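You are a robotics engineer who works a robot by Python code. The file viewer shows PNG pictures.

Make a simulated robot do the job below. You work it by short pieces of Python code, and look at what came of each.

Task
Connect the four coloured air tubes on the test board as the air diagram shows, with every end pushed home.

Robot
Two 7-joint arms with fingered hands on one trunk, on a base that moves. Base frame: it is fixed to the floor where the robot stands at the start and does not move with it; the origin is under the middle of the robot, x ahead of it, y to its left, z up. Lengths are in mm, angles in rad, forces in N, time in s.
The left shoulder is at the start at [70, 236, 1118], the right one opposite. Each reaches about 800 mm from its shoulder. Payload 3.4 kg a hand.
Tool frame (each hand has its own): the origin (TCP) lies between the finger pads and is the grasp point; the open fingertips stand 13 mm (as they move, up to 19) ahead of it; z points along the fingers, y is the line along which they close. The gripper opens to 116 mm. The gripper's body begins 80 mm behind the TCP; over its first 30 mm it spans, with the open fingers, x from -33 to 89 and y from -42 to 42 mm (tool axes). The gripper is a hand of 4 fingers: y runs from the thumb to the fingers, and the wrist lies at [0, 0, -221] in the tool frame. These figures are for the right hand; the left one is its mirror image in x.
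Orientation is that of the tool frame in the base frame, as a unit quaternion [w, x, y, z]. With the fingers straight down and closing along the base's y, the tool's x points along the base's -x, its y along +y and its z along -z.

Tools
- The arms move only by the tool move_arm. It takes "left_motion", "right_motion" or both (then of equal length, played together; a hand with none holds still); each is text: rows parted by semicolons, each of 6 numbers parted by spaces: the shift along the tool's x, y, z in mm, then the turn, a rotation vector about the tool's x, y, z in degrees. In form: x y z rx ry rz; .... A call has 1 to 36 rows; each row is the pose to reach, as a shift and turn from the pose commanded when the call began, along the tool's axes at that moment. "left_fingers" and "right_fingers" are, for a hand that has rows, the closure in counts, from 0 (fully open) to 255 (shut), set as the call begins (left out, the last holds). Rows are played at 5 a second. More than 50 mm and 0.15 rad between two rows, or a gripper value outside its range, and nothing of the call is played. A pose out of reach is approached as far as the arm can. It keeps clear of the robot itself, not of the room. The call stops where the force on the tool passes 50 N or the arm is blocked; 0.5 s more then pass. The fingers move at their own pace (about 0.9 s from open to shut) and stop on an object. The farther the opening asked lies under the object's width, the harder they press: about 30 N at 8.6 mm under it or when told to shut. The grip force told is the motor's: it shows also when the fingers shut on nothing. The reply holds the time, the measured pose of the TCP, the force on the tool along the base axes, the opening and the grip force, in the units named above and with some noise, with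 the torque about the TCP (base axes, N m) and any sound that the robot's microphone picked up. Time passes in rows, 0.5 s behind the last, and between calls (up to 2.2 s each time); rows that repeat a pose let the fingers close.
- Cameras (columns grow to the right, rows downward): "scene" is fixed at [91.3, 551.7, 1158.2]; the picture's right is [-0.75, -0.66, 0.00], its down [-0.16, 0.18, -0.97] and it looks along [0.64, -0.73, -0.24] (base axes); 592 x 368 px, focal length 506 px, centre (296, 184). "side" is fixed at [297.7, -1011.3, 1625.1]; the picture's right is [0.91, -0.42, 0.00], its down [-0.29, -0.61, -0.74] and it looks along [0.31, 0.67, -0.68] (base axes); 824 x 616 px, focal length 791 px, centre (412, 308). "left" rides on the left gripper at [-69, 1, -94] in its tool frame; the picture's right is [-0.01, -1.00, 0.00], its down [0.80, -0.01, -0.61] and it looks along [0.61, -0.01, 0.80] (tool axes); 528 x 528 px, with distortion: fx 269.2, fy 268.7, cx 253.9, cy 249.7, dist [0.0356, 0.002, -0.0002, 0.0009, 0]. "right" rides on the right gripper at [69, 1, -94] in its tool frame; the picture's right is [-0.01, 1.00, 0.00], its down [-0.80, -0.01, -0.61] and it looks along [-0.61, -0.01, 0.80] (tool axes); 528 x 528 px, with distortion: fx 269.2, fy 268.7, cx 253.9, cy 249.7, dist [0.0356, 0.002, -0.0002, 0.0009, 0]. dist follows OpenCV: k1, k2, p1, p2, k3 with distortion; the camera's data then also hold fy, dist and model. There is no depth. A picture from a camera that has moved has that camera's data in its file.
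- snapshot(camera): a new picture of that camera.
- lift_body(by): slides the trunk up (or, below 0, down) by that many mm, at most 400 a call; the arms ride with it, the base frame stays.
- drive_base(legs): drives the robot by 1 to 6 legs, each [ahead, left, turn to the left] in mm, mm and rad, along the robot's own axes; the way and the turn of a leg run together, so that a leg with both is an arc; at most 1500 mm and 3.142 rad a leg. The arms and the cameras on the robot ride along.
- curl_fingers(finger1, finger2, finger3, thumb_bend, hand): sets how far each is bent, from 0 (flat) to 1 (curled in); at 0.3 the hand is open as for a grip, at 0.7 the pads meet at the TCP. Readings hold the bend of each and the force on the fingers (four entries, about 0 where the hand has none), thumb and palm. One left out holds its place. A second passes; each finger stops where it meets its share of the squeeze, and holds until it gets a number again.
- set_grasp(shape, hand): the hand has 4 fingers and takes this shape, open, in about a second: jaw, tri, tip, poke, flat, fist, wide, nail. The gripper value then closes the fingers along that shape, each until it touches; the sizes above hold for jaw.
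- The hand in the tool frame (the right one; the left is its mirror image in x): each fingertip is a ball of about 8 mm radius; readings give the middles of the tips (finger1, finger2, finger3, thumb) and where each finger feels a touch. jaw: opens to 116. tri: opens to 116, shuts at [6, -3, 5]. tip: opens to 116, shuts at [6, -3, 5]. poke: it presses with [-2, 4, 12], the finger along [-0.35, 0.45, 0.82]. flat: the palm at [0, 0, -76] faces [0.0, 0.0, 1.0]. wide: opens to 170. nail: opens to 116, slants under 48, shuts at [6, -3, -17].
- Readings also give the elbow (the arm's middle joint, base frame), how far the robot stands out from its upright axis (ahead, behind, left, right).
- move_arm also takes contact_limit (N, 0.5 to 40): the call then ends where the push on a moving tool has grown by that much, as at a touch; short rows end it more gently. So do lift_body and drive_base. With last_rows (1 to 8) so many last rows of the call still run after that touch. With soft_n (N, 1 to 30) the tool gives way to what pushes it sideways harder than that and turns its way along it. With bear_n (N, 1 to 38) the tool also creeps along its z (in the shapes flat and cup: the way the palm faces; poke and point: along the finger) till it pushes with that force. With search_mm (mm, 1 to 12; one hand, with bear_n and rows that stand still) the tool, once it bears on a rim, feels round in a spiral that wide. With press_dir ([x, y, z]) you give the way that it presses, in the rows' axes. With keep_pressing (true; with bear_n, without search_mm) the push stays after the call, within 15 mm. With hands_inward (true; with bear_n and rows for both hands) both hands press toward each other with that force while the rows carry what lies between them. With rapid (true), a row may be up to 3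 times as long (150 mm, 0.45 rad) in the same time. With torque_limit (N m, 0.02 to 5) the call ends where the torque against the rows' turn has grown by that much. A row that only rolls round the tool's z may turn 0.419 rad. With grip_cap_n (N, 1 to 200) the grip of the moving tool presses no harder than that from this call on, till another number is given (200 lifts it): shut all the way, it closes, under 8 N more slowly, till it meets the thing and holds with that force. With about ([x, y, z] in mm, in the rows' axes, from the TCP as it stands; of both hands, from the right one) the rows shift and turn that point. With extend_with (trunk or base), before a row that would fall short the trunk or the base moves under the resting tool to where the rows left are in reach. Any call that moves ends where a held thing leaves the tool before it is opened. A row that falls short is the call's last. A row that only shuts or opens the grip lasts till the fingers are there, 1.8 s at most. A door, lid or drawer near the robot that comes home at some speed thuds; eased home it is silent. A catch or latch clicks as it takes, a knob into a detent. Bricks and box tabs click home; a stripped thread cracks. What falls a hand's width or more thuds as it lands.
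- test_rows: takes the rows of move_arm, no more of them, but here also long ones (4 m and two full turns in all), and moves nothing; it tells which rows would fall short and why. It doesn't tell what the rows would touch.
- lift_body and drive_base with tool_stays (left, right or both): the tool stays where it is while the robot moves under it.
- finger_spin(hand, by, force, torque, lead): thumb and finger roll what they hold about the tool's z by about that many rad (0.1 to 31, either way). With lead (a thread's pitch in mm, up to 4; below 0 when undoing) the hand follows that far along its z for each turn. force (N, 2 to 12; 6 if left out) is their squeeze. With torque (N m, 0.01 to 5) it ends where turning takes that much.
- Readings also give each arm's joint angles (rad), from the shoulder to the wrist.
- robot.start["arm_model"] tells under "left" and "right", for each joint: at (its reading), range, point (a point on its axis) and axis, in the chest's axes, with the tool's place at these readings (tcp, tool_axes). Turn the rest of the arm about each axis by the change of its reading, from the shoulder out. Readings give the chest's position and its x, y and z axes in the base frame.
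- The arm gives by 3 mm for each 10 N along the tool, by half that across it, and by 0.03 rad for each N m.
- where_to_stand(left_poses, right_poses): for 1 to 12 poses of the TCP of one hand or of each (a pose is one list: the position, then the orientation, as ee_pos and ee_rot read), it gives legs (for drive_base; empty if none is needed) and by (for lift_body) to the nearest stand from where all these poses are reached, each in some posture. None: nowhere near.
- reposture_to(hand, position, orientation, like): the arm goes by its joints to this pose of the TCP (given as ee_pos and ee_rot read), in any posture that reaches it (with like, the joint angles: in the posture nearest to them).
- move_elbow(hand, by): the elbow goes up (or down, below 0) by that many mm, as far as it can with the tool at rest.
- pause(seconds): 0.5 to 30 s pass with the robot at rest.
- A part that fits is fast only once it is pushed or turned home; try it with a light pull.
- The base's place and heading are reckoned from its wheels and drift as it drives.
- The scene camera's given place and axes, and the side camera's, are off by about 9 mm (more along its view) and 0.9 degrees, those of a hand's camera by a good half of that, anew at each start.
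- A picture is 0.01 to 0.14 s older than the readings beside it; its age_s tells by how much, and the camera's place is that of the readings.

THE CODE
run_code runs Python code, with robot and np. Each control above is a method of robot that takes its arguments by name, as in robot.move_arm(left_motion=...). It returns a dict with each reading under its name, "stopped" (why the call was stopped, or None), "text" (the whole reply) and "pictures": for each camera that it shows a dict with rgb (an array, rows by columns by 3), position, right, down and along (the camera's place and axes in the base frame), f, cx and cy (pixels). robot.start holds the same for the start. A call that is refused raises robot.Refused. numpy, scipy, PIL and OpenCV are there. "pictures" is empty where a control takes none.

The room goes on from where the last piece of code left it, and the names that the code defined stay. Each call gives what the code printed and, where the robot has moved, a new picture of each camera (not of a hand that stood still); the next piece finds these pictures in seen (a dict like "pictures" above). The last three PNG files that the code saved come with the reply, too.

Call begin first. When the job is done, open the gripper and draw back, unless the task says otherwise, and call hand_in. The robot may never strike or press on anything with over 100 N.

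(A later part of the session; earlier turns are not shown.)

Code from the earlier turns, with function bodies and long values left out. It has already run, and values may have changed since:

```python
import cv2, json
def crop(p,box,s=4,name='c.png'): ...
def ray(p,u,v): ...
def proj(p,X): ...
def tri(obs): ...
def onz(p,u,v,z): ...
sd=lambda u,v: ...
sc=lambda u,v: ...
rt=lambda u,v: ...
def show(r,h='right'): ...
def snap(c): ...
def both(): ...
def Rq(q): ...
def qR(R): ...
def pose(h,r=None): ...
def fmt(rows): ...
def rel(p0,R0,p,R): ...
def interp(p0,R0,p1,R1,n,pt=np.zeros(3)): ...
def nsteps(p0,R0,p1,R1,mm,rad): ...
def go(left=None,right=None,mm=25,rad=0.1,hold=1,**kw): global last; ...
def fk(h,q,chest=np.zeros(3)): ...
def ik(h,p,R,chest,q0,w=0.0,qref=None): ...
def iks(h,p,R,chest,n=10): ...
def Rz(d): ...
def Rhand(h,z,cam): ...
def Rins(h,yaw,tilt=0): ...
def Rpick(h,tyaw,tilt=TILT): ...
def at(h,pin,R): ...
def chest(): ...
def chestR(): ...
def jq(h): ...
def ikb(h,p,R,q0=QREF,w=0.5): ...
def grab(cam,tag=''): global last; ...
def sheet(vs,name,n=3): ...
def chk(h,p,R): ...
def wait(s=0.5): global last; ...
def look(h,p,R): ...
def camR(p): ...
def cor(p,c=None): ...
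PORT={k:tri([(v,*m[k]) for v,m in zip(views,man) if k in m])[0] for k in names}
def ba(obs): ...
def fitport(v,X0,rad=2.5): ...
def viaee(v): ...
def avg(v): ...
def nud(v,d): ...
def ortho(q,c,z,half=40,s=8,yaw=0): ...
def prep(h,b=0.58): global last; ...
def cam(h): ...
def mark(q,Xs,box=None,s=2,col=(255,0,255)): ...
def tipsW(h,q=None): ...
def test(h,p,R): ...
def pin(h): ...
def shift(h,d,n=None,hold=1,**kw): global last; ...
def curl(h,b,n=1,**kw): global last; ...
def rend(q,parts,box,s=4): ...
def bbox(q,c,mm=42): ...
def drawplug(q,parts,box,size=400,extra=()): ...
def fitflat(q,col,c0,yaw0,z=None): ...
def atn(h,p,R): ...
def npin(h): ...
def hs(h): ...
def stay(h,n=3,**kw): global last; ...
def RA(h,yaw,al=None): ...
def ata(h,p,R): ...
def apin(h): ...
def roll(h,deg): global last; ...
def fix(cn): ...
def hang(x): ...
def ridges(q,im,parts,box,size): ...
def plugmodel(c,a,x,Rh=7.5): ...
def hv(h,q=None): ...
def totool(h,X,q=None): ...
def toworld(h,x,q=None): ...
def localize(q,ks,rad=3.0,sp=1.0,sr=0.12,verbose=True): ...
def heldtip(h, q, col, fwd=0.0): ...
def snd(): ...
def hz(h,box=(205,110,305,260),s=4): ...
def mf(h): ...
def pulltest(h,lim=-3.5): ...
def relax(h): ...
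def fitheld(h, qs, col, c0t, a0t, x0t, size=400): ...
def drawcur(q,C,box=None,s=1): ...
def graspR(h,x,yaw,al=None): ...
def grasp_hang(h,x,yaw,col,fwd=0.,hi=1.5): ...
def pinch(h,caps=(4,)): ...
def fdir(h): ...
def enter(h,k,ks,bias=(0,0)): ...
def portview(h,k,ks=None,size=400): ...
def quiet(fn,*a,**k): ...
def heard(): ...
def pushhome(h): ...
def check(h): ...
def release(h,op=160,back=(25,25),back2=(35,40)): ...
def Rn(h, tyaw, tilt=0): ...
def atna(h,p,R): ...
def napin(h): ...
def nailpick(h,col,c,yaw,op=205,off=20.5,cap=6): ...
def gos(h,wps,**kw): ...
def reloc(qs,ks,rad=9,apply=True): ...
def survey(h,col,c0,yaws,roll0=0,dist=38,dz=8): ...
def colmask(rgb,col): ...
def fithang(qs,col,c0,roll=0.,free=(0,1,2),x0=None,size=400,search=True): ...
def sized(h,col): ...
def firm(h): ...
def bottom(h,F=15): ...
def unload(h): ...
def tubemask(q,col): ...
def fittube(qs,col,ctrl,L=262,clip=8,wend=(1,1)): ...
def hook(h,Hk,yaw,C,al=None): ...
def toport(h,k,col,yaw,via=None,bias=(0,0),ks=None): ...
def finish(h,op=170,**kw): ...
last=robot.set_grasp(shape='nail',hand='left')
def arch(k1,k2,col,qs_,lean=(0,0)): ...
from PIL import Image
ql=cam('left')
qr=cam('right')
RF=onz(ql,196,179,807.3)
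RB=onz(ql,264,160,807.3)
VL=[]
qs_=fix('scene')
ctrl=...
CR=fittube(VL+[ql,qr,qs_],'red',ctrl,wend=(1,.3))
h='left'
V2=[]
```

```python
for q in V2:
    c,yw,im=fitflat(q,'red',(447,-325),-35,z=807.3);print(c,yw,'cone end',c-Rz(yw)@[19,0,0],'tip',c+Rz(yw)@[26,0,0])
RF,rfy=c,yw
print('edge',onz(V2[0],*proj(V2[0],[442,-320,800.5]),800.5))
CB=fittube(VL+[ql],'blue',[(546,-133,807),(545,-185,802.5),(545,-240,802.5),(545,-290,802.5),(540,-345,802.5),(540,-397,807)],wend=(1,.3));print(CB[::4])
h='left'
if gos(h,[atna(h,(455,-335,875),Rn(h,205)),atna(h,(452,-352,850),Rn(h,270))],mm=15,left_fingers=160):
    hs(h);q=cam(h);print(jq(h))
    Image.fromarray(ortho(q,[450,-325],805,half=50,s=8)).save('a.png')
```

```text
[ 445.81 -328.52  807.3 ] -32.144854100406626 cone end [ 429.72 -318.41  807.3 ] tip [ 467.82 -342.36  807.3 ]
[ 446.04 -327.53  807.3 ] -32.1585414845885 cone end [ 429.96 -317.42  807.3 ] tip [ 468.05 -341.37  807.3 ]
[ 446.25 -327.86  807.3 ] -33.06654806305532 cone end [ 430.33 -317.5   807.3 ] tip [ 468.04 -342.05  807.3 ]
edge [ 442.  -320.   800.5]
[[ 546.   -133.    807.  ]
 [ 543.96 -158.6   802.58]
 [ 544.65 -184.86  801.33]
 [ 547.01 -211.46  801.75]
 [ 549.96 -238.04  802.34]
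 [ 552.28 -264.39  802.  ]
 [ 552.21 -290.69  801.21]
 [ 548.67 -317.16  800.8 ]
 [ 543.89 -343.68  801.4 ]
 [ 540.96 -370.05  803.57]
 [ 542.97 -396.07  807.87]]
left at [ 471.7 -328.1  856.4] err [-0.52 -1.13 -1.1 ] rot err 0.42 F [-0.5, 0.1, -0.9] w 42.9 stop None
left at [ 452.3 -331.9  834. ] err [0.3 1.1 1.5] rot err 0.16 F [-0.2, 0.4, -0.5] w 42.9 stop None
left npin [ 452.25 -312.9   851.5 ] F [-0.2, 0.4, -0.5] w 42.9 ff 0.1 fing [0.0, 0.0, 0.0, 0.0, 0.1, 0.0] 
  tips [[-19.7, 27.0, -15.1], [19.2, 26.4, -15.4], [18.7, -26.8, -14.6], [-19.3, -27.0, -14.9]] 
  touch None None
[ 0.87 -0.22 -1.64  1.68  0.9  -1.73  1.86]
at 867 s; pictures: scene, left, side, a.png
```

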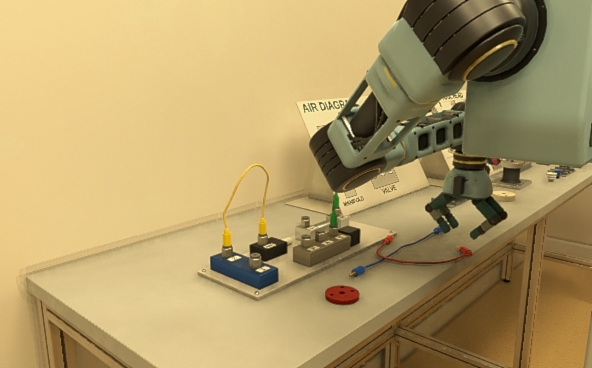

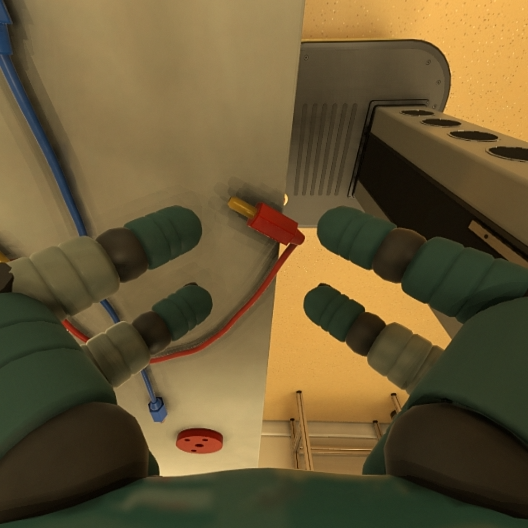

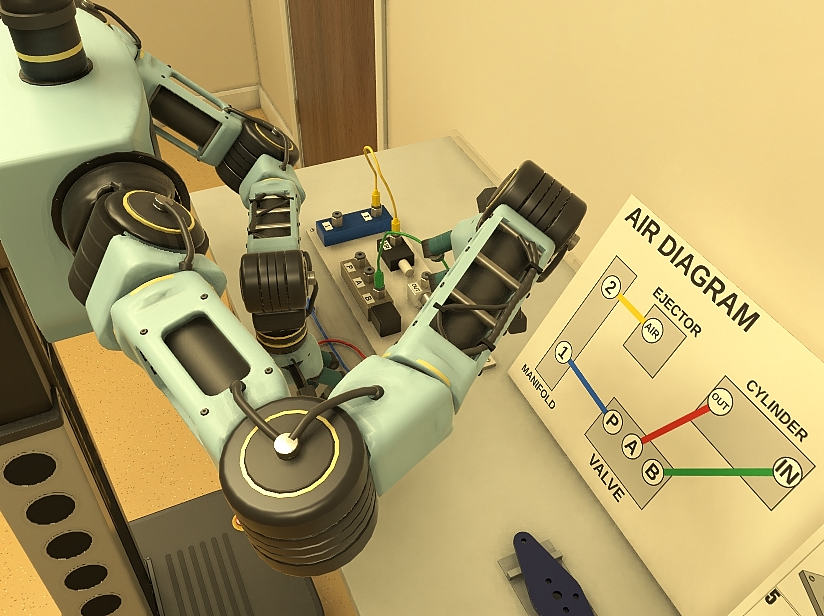

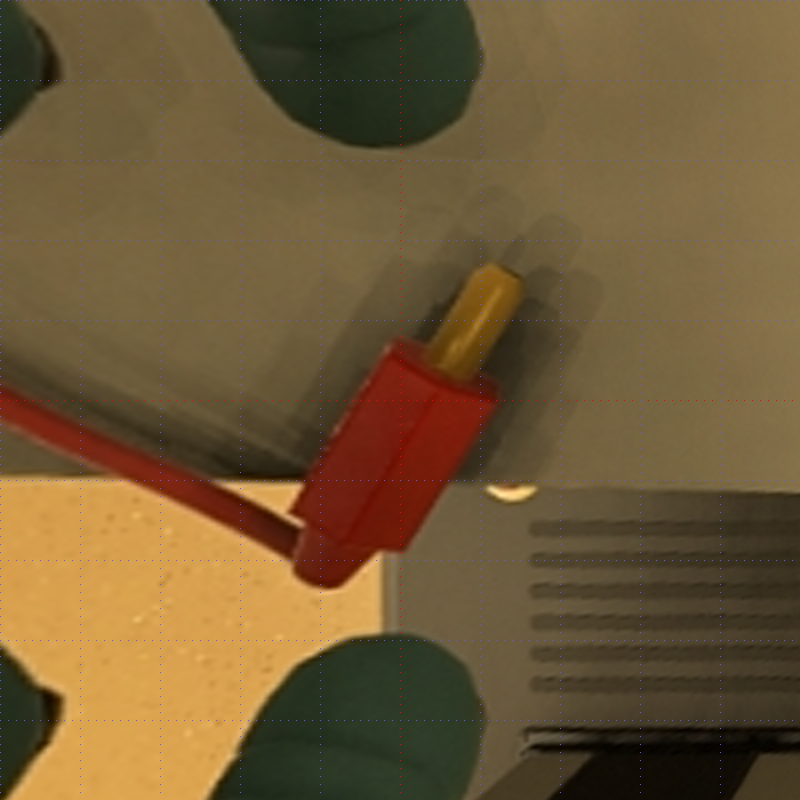

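```python
h='left'
quiet(stay,h,3,left_fingers=150);T=tipsW(h);print(T)
ob=T[[1,2]][np.argmin(T[[1,2],0])]
d=np.array([415,-319.5,0])-ob*[1,1,0]
shift(h,d+[0,0,822-T[:,2].min()],n=5);wait();T=tipsW(h);print(T);i0=mark(cam(h),[],(130,150,390,350),s=2)
shift(h,[0,0,811.0-T[:,2].min()],n=5,contact_limit=2);wait();T=tipsW(h);print(T,mf(h));i1=mark(cam(h),[],(130,150,390,350),s=2)
shift(h,[22,0,0],n=11,contact_limit=2.5);wait();print(tipsW(h),mf(h));i2=mark(cam(h),[],(130,150,390,350),s=2)
Image.fromarray(np.hstack([i0,i1,i2])).save('a.png')
```

```text
[[ 480.86 -350.8   847.48]
 [ 480.86 -313.3   847.58]
 [ 422.76 -312.6   847.82]
 [ 424.66 -350.4   848.62]]
left pin [ 444.61 -320.29  802.93] F [0.3, -0.2, 0.3] M [0.0, -0.01, -0.01] w 46.8 fing [0.1, 0.0, 0.0, 0.0, 0.0, 0.1] stop None
[[ 473.16 -358.4   820.98]
 [ 473.16 -320.9   821.08]
 [ 415.06 -320.2   821.32]
 [ 416.96 -358.    822.12]]
left pin [ 444.31 -319.4   794.  ] F [-0.4, 0.3, -0.1] M [-0.02, -0.02, 0.0] w 46.8 fing [0.0, 0.0, 0.0, 0.0, 0.0, 0.0] stop None
[[ 472.96 -357.2   811.98]
 [ 472.96 -319.7   812.08]
 [ 414.86 -319.    812.32]
 [ 416.76 -356.8   813.12]] [-0.15 -0.08 -0.02]
left pin [ 466.71 -319.8   793.6 ] F [-0.4, 0.0, -0.4] M [0.03, -0.02, 0.0] w 46.8 fing [0.0, 0.0, 0.1, 0.0, 0.1, 0.1] stop None
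[[ 495.56 -357.6   811.68]
 [ 495.56 -320.1   811.78]
 [ 437.46 -319.4   812.02]
 [ 439.36 -357.2   812.82]] [-0.23  0.11  0.04]
at 877 s; pictures: scene, left, side, a.png
```

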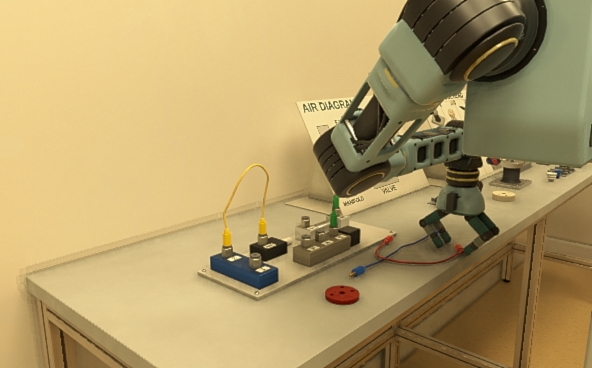

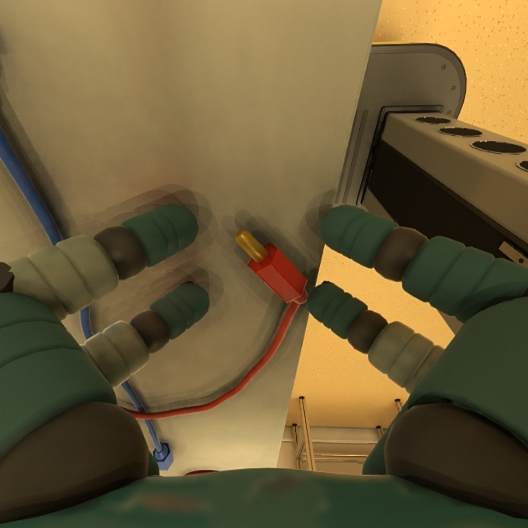

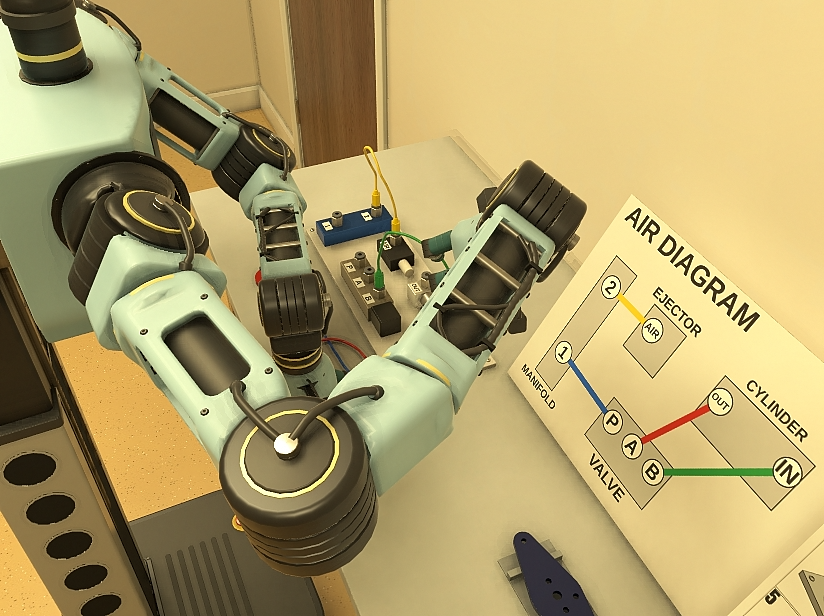

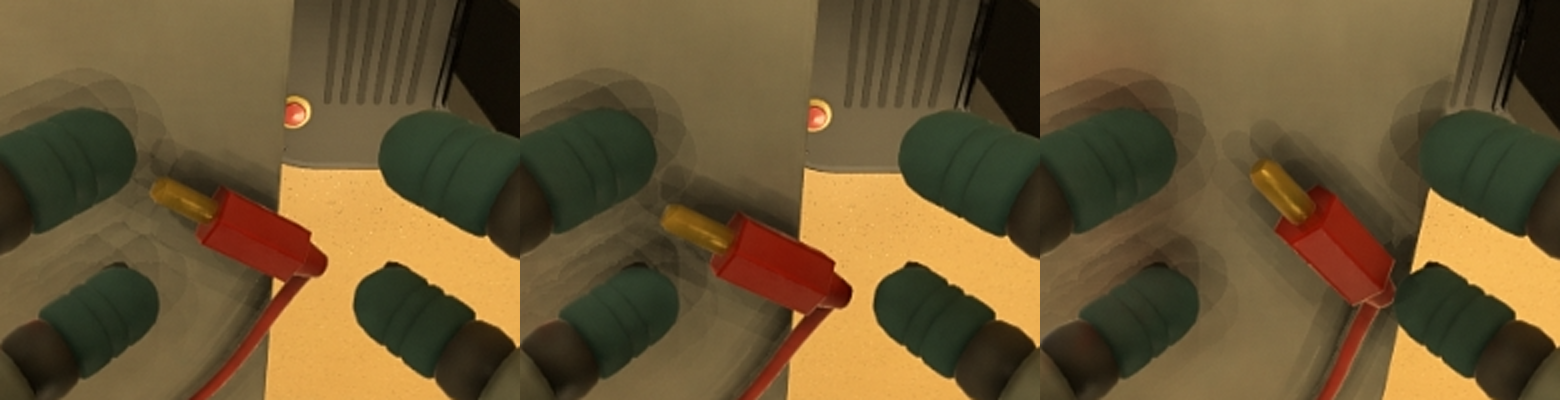

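```python
shift(h,[13,-1,-.5],n=7,contact_limit=2.5);wait();print(tipsW(h),mf(h));i1=mark(cam(h),[],(130,150,390,350),s=2)
shift(h,[13,-1,0],n=7,contact_limit=2.5);wait();print(tipsW(h),mf(h));i2=mark(cam(h),[],(130,150,390,350),s=2)
shift(h,[-6,0,0],n=3);shift(h,[0,0,30],n=4);q=cam(h);i3=mark(q,[],(130,150,390,350),s=2)
Image.fromarray(np.hstack([i1,i2,i3])).save('a.png')
```

```text
left pin [ 479.21 -320.8   793.2 ] F [0.6, 0.6, -0.7] M [-0.02, 0.01, -0.01] w 46.8 fing [0.1, 0.0, 0.1, 0.0, 0.0, 0.1] stop None
[[ 508.06 -358.8   811.48]
 [ 508.06 -321.3   811.58]
 [ 449.96 -320.6   811.82]
 [ 451.86 -358.4   812.62]] [-0.6  -0.19 -0.01]
left pin [ 491.97 -321.1   792.3 ] F [-0.2, -0.1, -0.2] M [-0.03, 0.04, -0.01] w 46.8 fing [0.1, 0.0, 0.0, 0.0, 0.1, 0.1] stop None
[[ 520.76 -359.    810.28]
 [ 520.76 -321.5   810.38]
 [ 462.66 -320.8   810.62]
 [ 464.56 -358.6   811.42]] [-0.35 -0.21  0.56]
left pin [ 486.71 -322.4   793.4 ] F [0.0, -0.1, -0.5] M [-0.02, -0.02, 0.0] w 46.8 fing [0.1, 0.0, 0.0, 0.1, 0.1, 0.0] stop None
left pin [ 487.31 -321.51  821.57] F [0.0, -0.3, 0.1] M [-0.01, -0.02, -0.01] w 46.8 fing [0.0, 0.1, 0.0, 0.0, 0.1, 0.0] stop None
at 885 s; pictures: scene, left, side, a.png
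```

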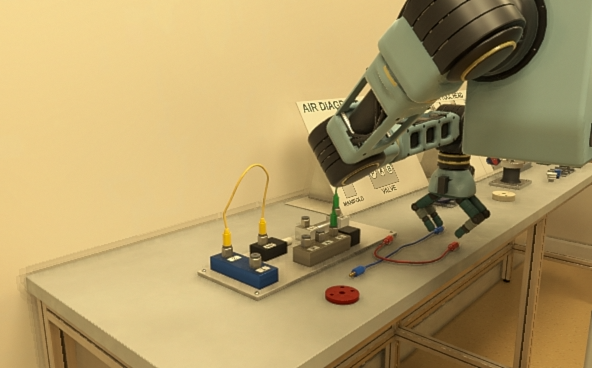

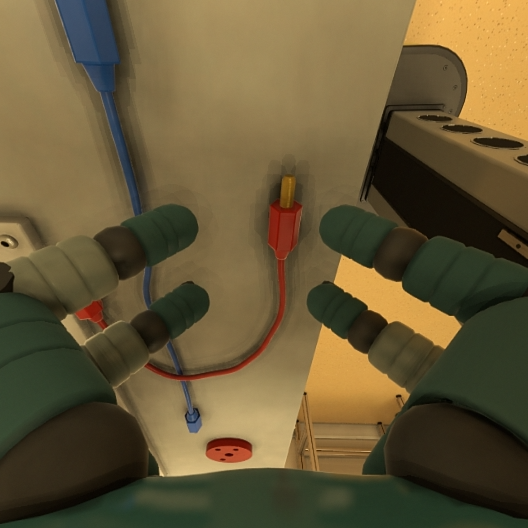

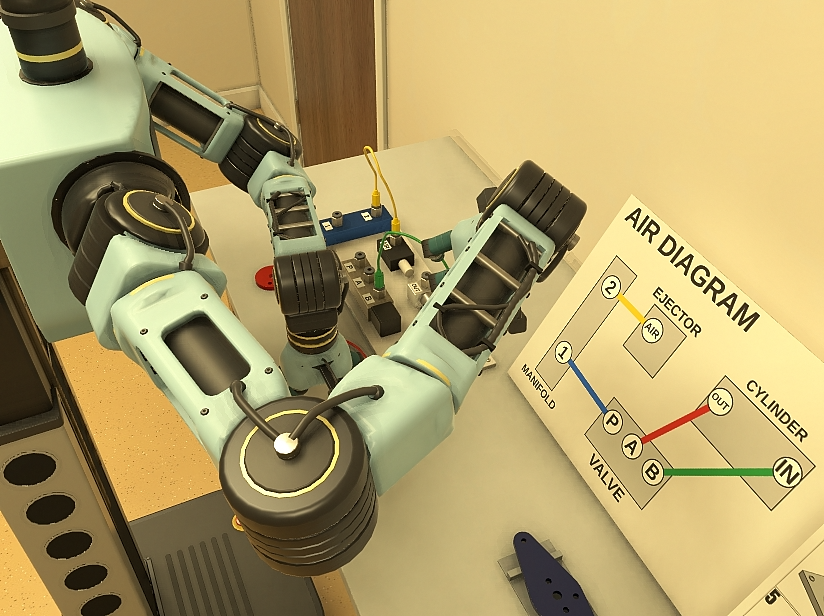

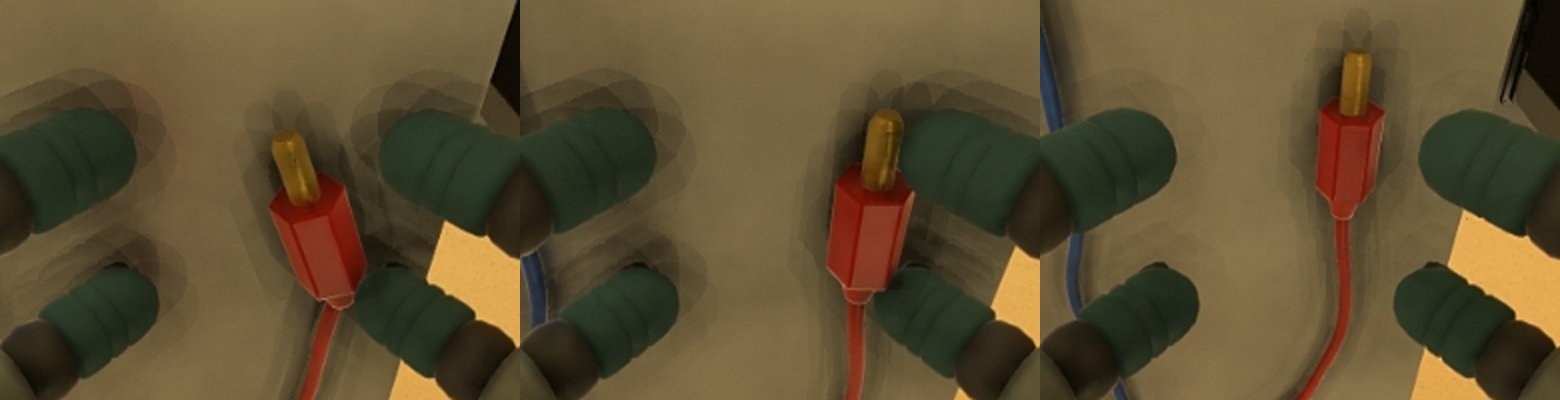

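```python
h='left'
q=cam(h);RF,rfy,im=fitflat(q,'red',(473,-340),268,z=807.3);print(RF,rfy)
shift(h,[40,0,60],n=5)
last=robot.drive_base(legs=[[-60,0,0]]);print(last['robot x, y, heading'],last['stopped'])
gos(h,[atna(h,(520,-330,900),Rn(h,270))],mm=15,left_fingers=150)
qa=cam('left');qb=cam('right')
c,yw,im=fitflat(qa,'red',RF,rfy,z=807.3);print(c,yw)
reloc([qa,qb],['P','A','OUT','1'],apply=False)
Image.fromarray(np.hstack([mark(q_,list(PORT.values()),s=1.4) for q_ in (qa,qb)])).save('a.png')
```

```text
[ 474.9  -338.37  807.3 ] 270.2383844917371
left pin [ 527.41 -322.7   882.6 ] F [-0.3, -0.1, -0.4] M [-0.01, 0.0, -0.02] w 46.8 fing [0.1, 0.1, 0.0, 0.0, 0.1, 0.0] stop None
[192.3, -188.2, 0.004] None
left at [ 518.7 -311.8  882.7] err [-1.3 -0.8  0.2] rot err 0.23 F [-0.3, 0.0, 0.7] w 46.8 stop None
[ 474.25 -339.84  807.3 ] 270.31918026657746
right P [-0.29 -3.12] 0.56; right OUT [-1.25  0.5 ] 0.12; right 1 [ 6.93 -7.71] 0.44; 
board shift [ 1.21 -0.03  0.22] res 9.631843335812427
at 892 s; pictures: scene, right, left, side, a.png
```

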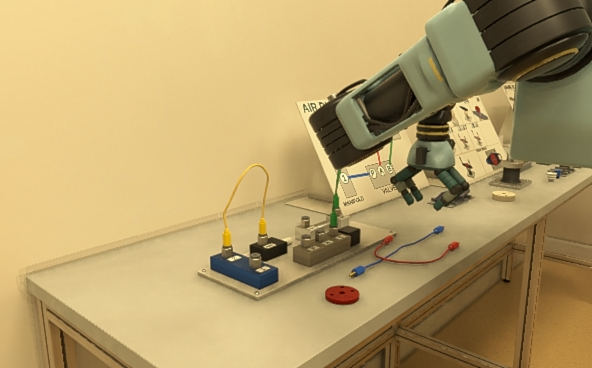

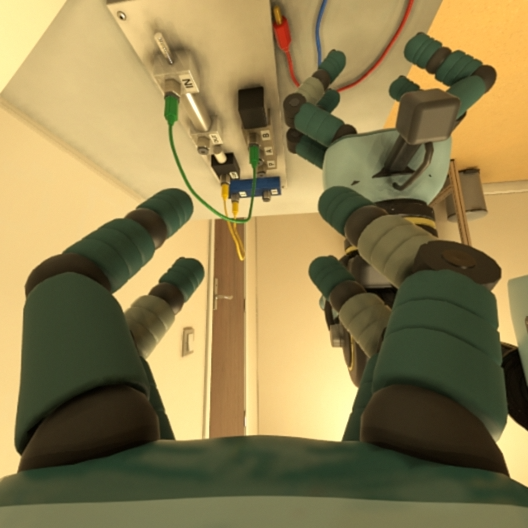

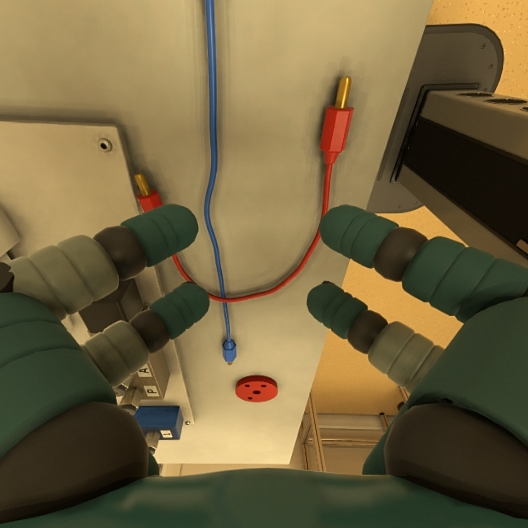

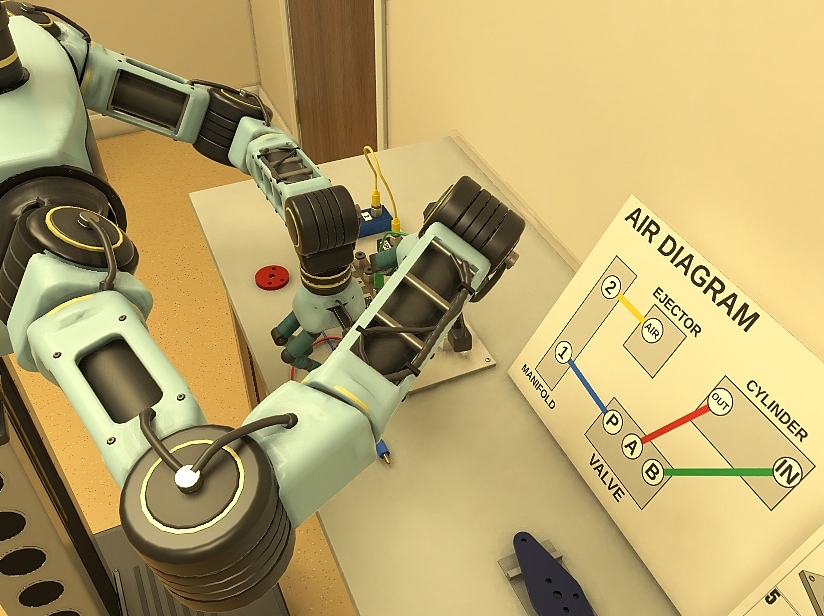

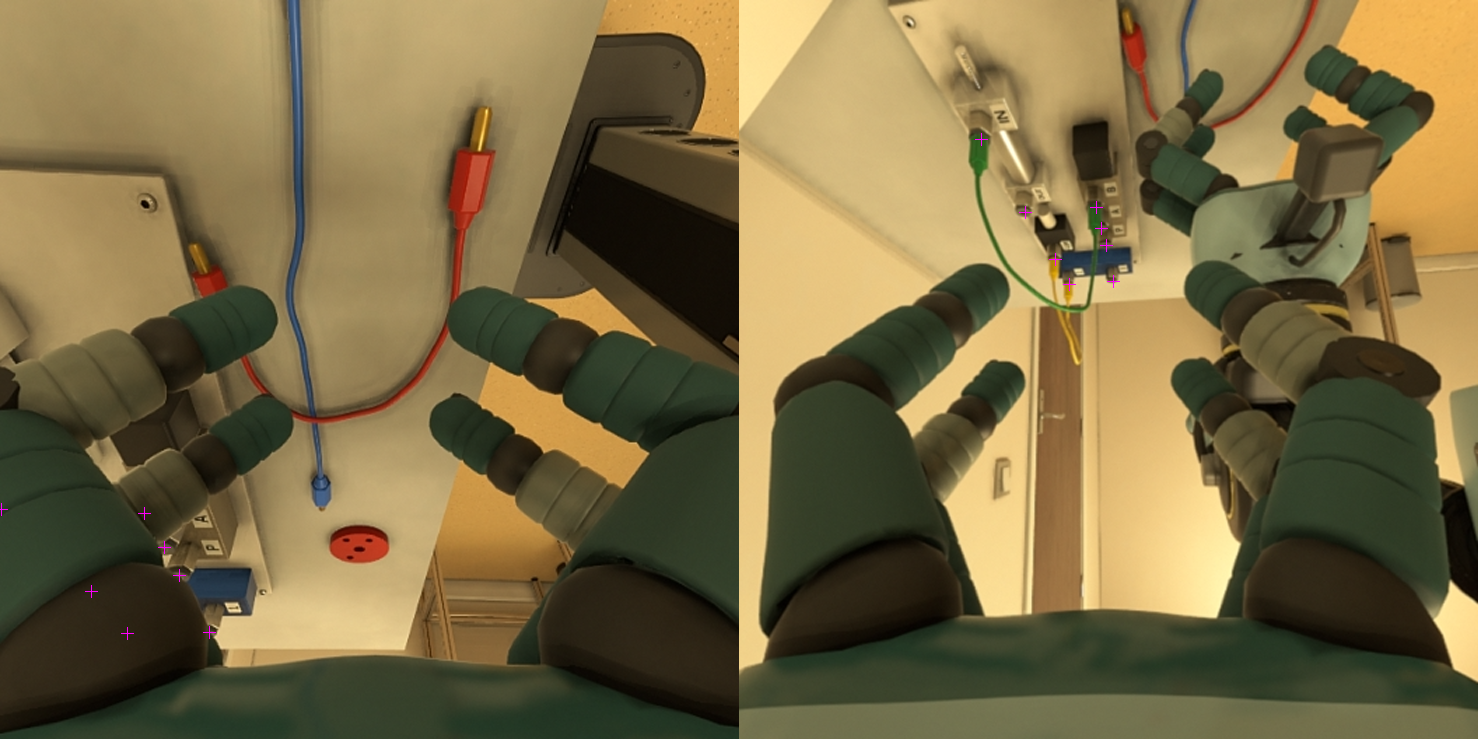

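```python
gos('right',[ata('right',(630,-380,990),RA('right',105))],mm=18,right_fingers=135)
RF,rfy=c,yw
im=nailpick('left','red',RF,rfy,off=21.5)
Image.fromarray(im).save('a.png')
```

```text
right at [ 628.3 -369.4 1004.5] err [ 1.32 -0.66 -1.16] rot err 0.43 F [0.3, 0.3, -0.1] w 53.4 stop None
plug [ 474.07 -339.41  807.3 ] 270.08513448813886
touch at [ 475.54 -361.17  809.92] True
left npin [ 474.94 -323.07  809.98] F [-0.4, 0.1, 1.6] w 0.1 ff 6.0 fing [5.8, 6.1, 5.7, 0.0, 6.3, 0.0] 
  tips [[-19.2, 8.8, -17.8], [19.6, 9.5, -16.4], [19.0, -9.3, -17.0], [-18.5, -6.4, -18.1]] 
  touch [[-19.0, 5.0, -14.7], [17.6, 4.7, -14.3], [16.0, -2.5, -16.5], [-18.2, -1.9, -14.7]] None
left pin [ 474.84 -321.18  811.78] F [-0.1, -0.6, -0.7] M [0.0, -0.01, 0.02] w 0.0 fing [3.2, 4.4, 4.5, 0.0, 3.2, 0.1] stop None
left npin [ 474.81 -321.28  833.88] F [-0.3, -0.4, -0.3] w 0.0 ff 6.2 fing [3.1, 4.4, 4.5, 0.1, 3.1, 0.1] 
  tips [[-19.5, 6.4, -18.1], [19.6, 9.5, -16.4], [19.0, -9.3, -17.0], [-18.8, -5.8, -17.7]] 
  touch [[-18.2, 3.2, -9.8], [17.2, 3.1, -15.2], [16.9, -3.1, -14.5], [-19.0, -3.0, -9.4]] None
at 909 s; pictures: scene, right, left, side, a.png
```

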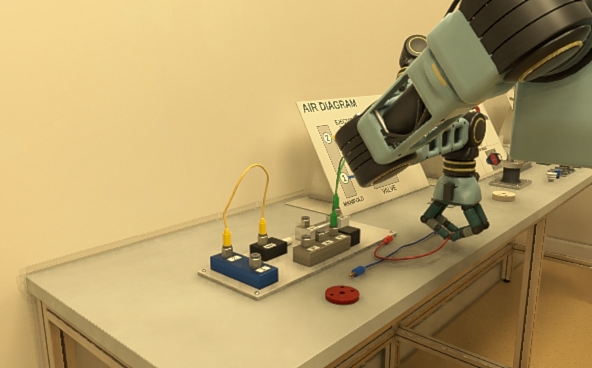

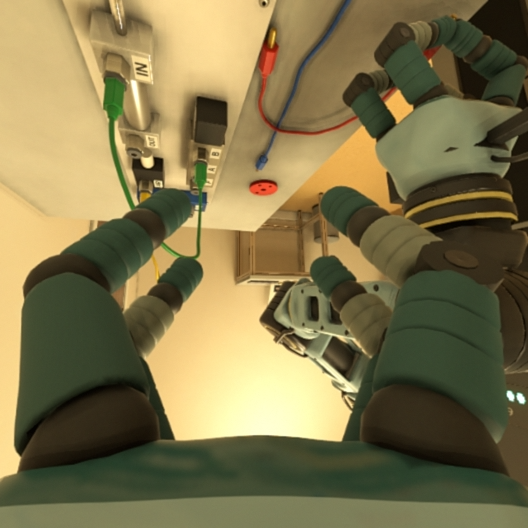

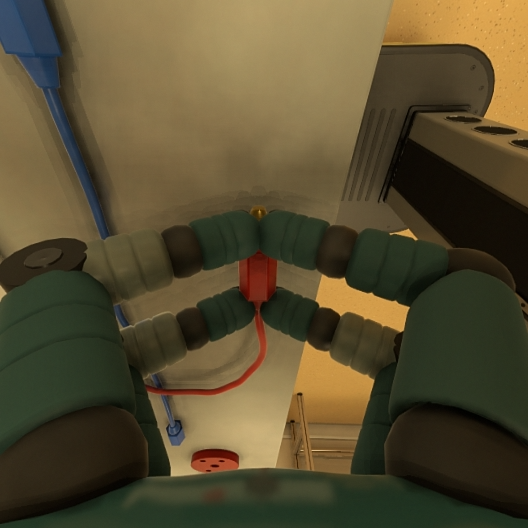

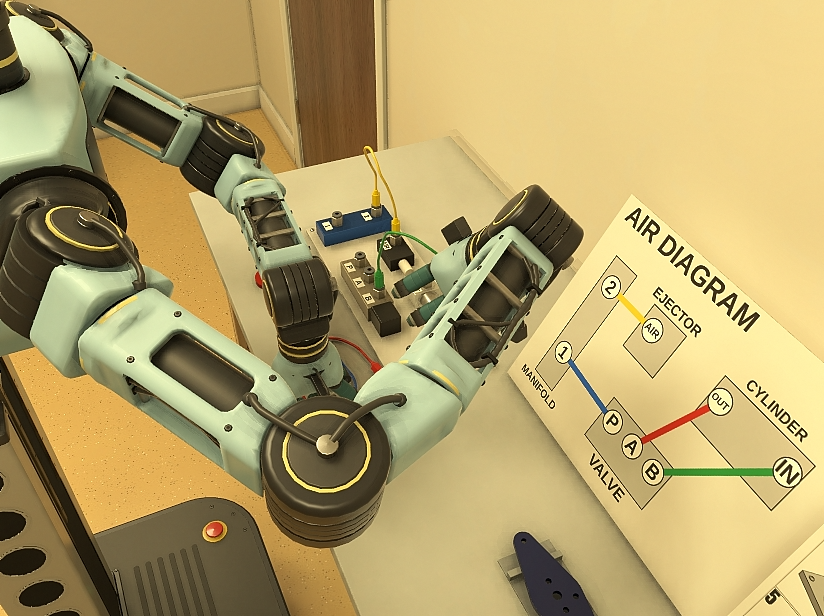

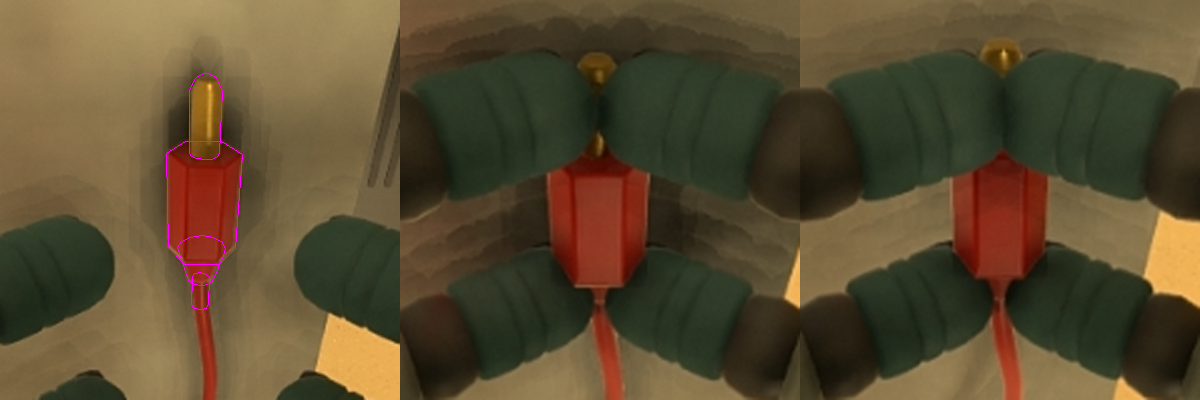

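```python
h='left'
def held(h): return min(last[h+'_finger forces'][1:3])>1.2
for p,yw in [((490,-340,865),235),((495,-270,895),190),((500,-190,925),150),((510,-110,950),118),((515,-60,970),108)]:
    ok=quiet(gos,h,[atna(h,p,Rn(h,yw,0))],mm=10,rad=.08,hold=0);print(ok,napin(h),last['left_finger forces'],last['left_touch'] if 'left_touch' in last else None)
    if not ok or not held(h): break
qr=cor(viaee(grab('right')));qs_=fix('scene');qd=fix('side')
e=npin(h)
CR=fittube([qr,qs_,qd],'red',[e,e+[5,-40,-30],e*.5+np.array([585,-268,807])*.5+[0,0,-15],(578,-230,825),(585,-268,807)],wend=(1,.3));print(CR[::4])
Image.fromarray(np.hstack([drawcur(qr,CR),cv2.resize(drawcur(qs_,CR,(260,100,460,300),3),(528,528))])).save('a.png')
```

```text
True [ 489.46 -338.88  865.22] [3.6, 5.1, 5.0, 0.0, 3.6, 0.0] [[-18.5, 3.0, -10.0], [17.4, 3.5, -14.3], [16.8, -2.9, -15.0], [-18.6, -2.9, -10.1]]
True [ 494.45 -271.16  893.57] [3.6, 4.9, 5.0, 0.0, 3.5, 0.0] [[-17.4, 3.0, -10.2], [16.9, 3.3, -15.5], [17.5, -2.7, -15.6], [-16.8, -2.9, -10.2]]
True [ 501.23 -189.52  924.48] [3.5, 4.8, 4.9, 0.0, 3.5, 0.0] [[-15.5, 2.7, -11.0], [16.8, 2.6, -15.2], [16.8, -3.2, -15.3], [-16.1, -3.0, -10.1]]
True [ 509.92 -111.05  950.55] [3.7, 4.6, 4.9, 0.1, 3.5, 0.0] [[-16.5, 3.8, -10.2], [16.9, 3.1, -15.2], [16.7, -3.3, -15.3], [-16.2, -2.7, -9.9]]
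True [514.01 -57.92 970.18] [3.7, 4.4, 4.6, 0.0, 3.4, 0.1] [[-14.8, 2.5, -10.3], [17.1, 3.2, -14.6], [17.1, -2.9, -13.9], [-17.2, -3.0, -9.8]]
[[ 525.84  -94.03  970.22]
 [ 536.19 -115.44  952.09]
 [ 546.38 -132.4   930.67]
 [ 555.95 -146.78  907.55]
 [ 564.46 -160.47  884.28]
 [ 571.43 -175.33  862.42]
 [ 576.63 -192.85  843.39]
 [ 580.65 -212.89  827.93]
 [ 584.26 -234.93  816.66]
 [ 588.28 -258.45  810.17]
 [ 593.49 -282.92  809.06]]
at 920 s; pictures: scene, left, side, a.png
```

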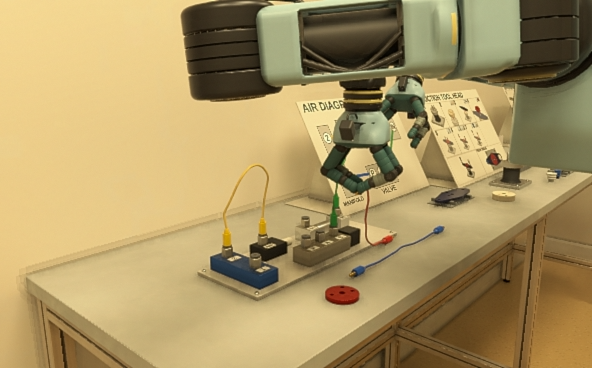

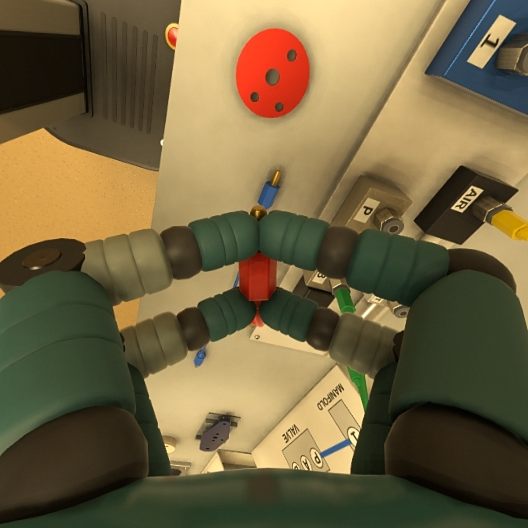

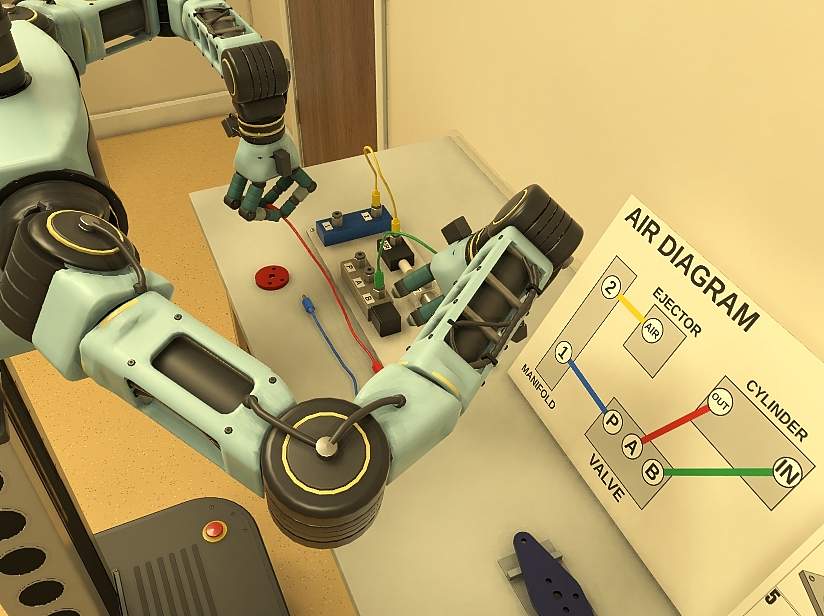

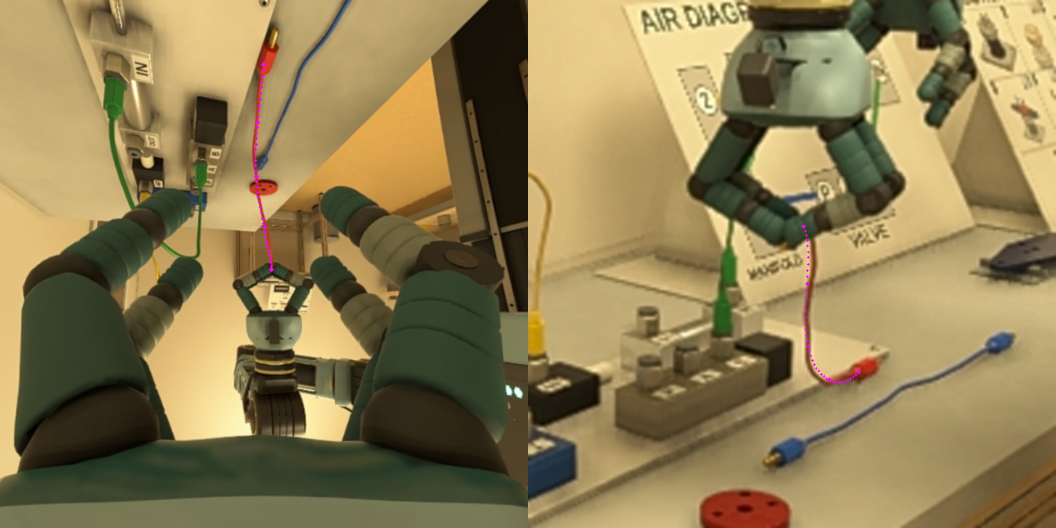

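```python
h='left'
quiet(gos,h,[atna(h,(490,-85,993),Rn(h,112,0))],mm=8,hold=0);print(last['left_finger forces'])
quiet(gos,'right',[ata('right',(590,-330,960),RA('right',110,45))],mm=15,hold=0,right_fingers=145)
qr=cor(viaee(grab('right')));qs_=fix('scene');qd=fix('side');e=npin(h)
CR=fittube([qr,qs_,qd],'red',[e,e+[8,-30,-40],e*.5+np.array([585,-268,807])*.5+[0,0,-15],(575,-230,828),(585,-268,807)],L=255,wend=(1,.6));print(CR[::4])
Hk=CR[20];print(Hk,held('left'))
im=quiet(hook,'right',Hk,112,CR,al=45) if held('left') else None
print(last['stopped'],pose('right')[0],last['left_finger forces'])
T=np.array([totool('right',X) for X in CR[14:27]]);print(T)
Image.fromarray(im).save('a.png')
```

```text
[3.6, 4.3, 4.4, 0.0, 3.5, 0.1]
[[ 504.14 -120.45  992.8 ]
 [ 513.74 -137.3   974.47]
 [ 523.93 -152.68  956.22]
 [ 534.1  -166.81  937.56]
 [ 543.65 -179.95  918.03]
 [ 551.95 -192.32  897.14]
 [ 558.7  -204.33  874.84]
 [ 564.76 -216.92  852.8 ]
 [ 571.28 -231.21  833.09]
 [ 579.42 -248.29  817.82]
 [ 590.33 -269.28  809.05]]
[ 551.95 -192.32  897.14] True
None [ 546.8 -177.6  882.7] [3.6, 4.3, 4.4, 0.1, 3.5, 0.0]
[[-36.75   5.59 -27.25]
 [-30.51   4.62 -26.53]
 [-24.28   3.69 -25.7 ]
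 [-18.03   2.81 -24.76]
 [-11.77   2.   -23.71]
 [ -5.5    1.27 -22.53]
 [  0.81   0.62 -21.23]
 [  7.13   0.06 -19.8 ]
 [ 13.49  -0.41 -18.28]
 [ 19.85  -0.81 -16.71]
 [ 26.23  -1.14 -15.12]
 [ 32.61  -1.42 -13.55]
 [ 38.98  -1.65 -12.05]]
at 929 s; pictures: scene, right, left, side, a.png
```

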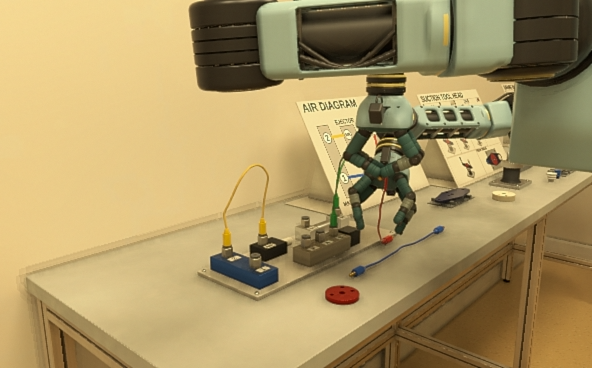

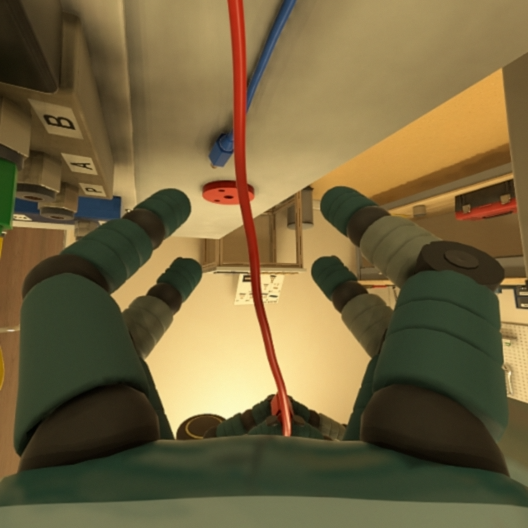

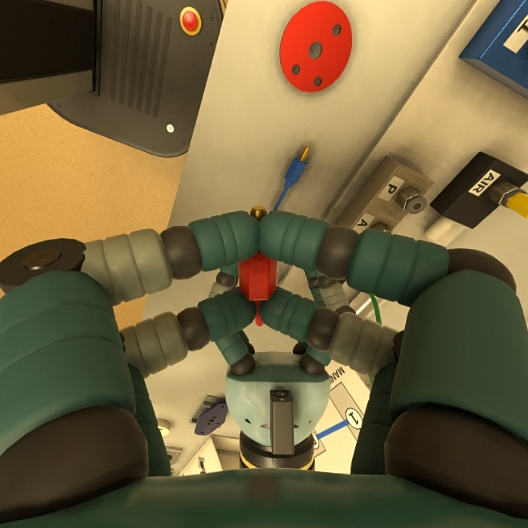

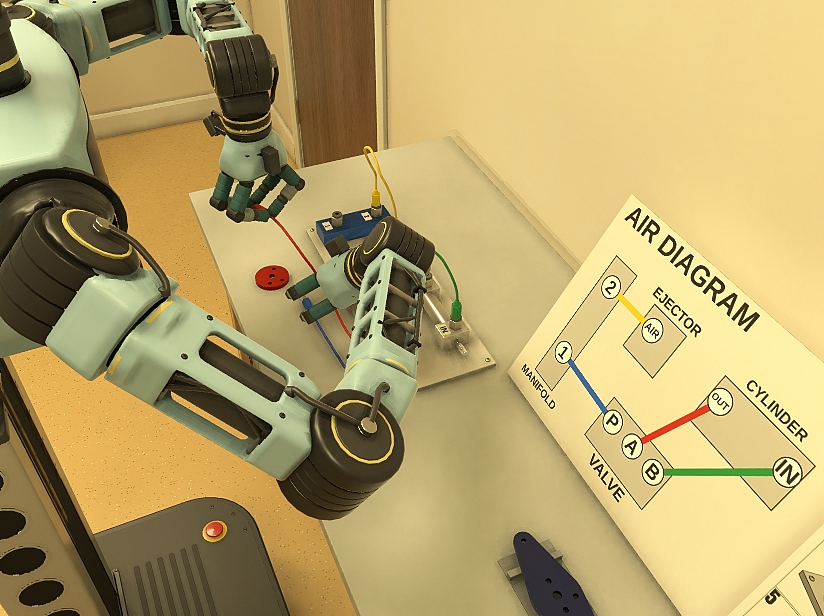

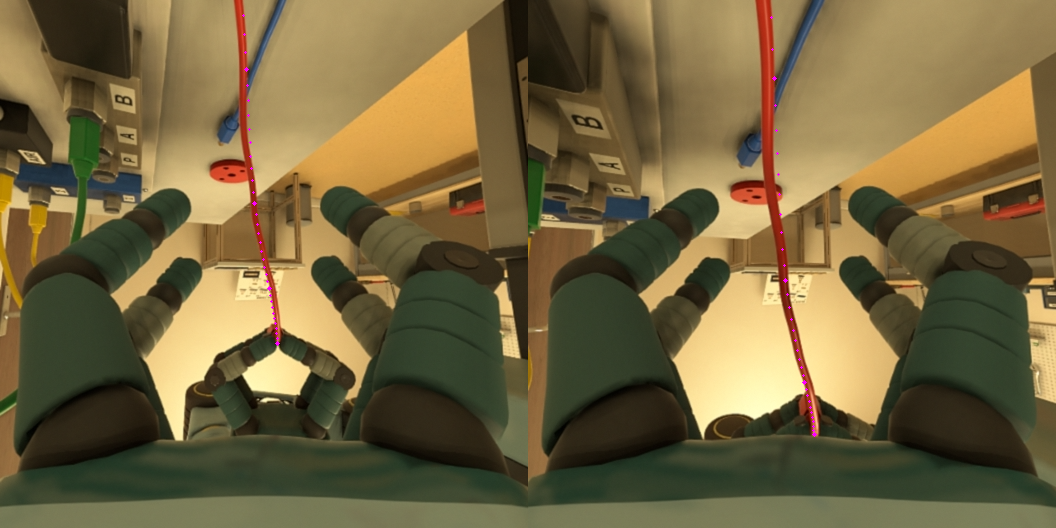

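```python
quiet(shift,'right',pose('right')[1][:,2]*4,n=1,hold=0)
stay('right',6,right_fingers=255,grip_cap_n=8)
q=cor(viaee(grab('right')));print(last['left_finger forces'])
Image.fromarray(mark(q,list(tipsW('right',q)),(150,100,370,440),s=2.5)).save('a.png')
```

```text
right npin [ 545.03 -173.75  905.21] F [-0.5, 0.0, 0.1] w 0.0 ff 8.1 fing [0.1, 0.0, 0.0, 0.0, 0.0, 0.0] 
  tips [[18.9, 5.1, 4.1], [-18.7, 3.6, 2.8], [-19.4, -8.4, 3.3], [19.2, -5.8, 3.5]] 
  touch None None
[3.7, 4.4, 4.4, 0.0, 3.5, 0.0]
at 933 s; pictures: scene, right, side, a.png
```

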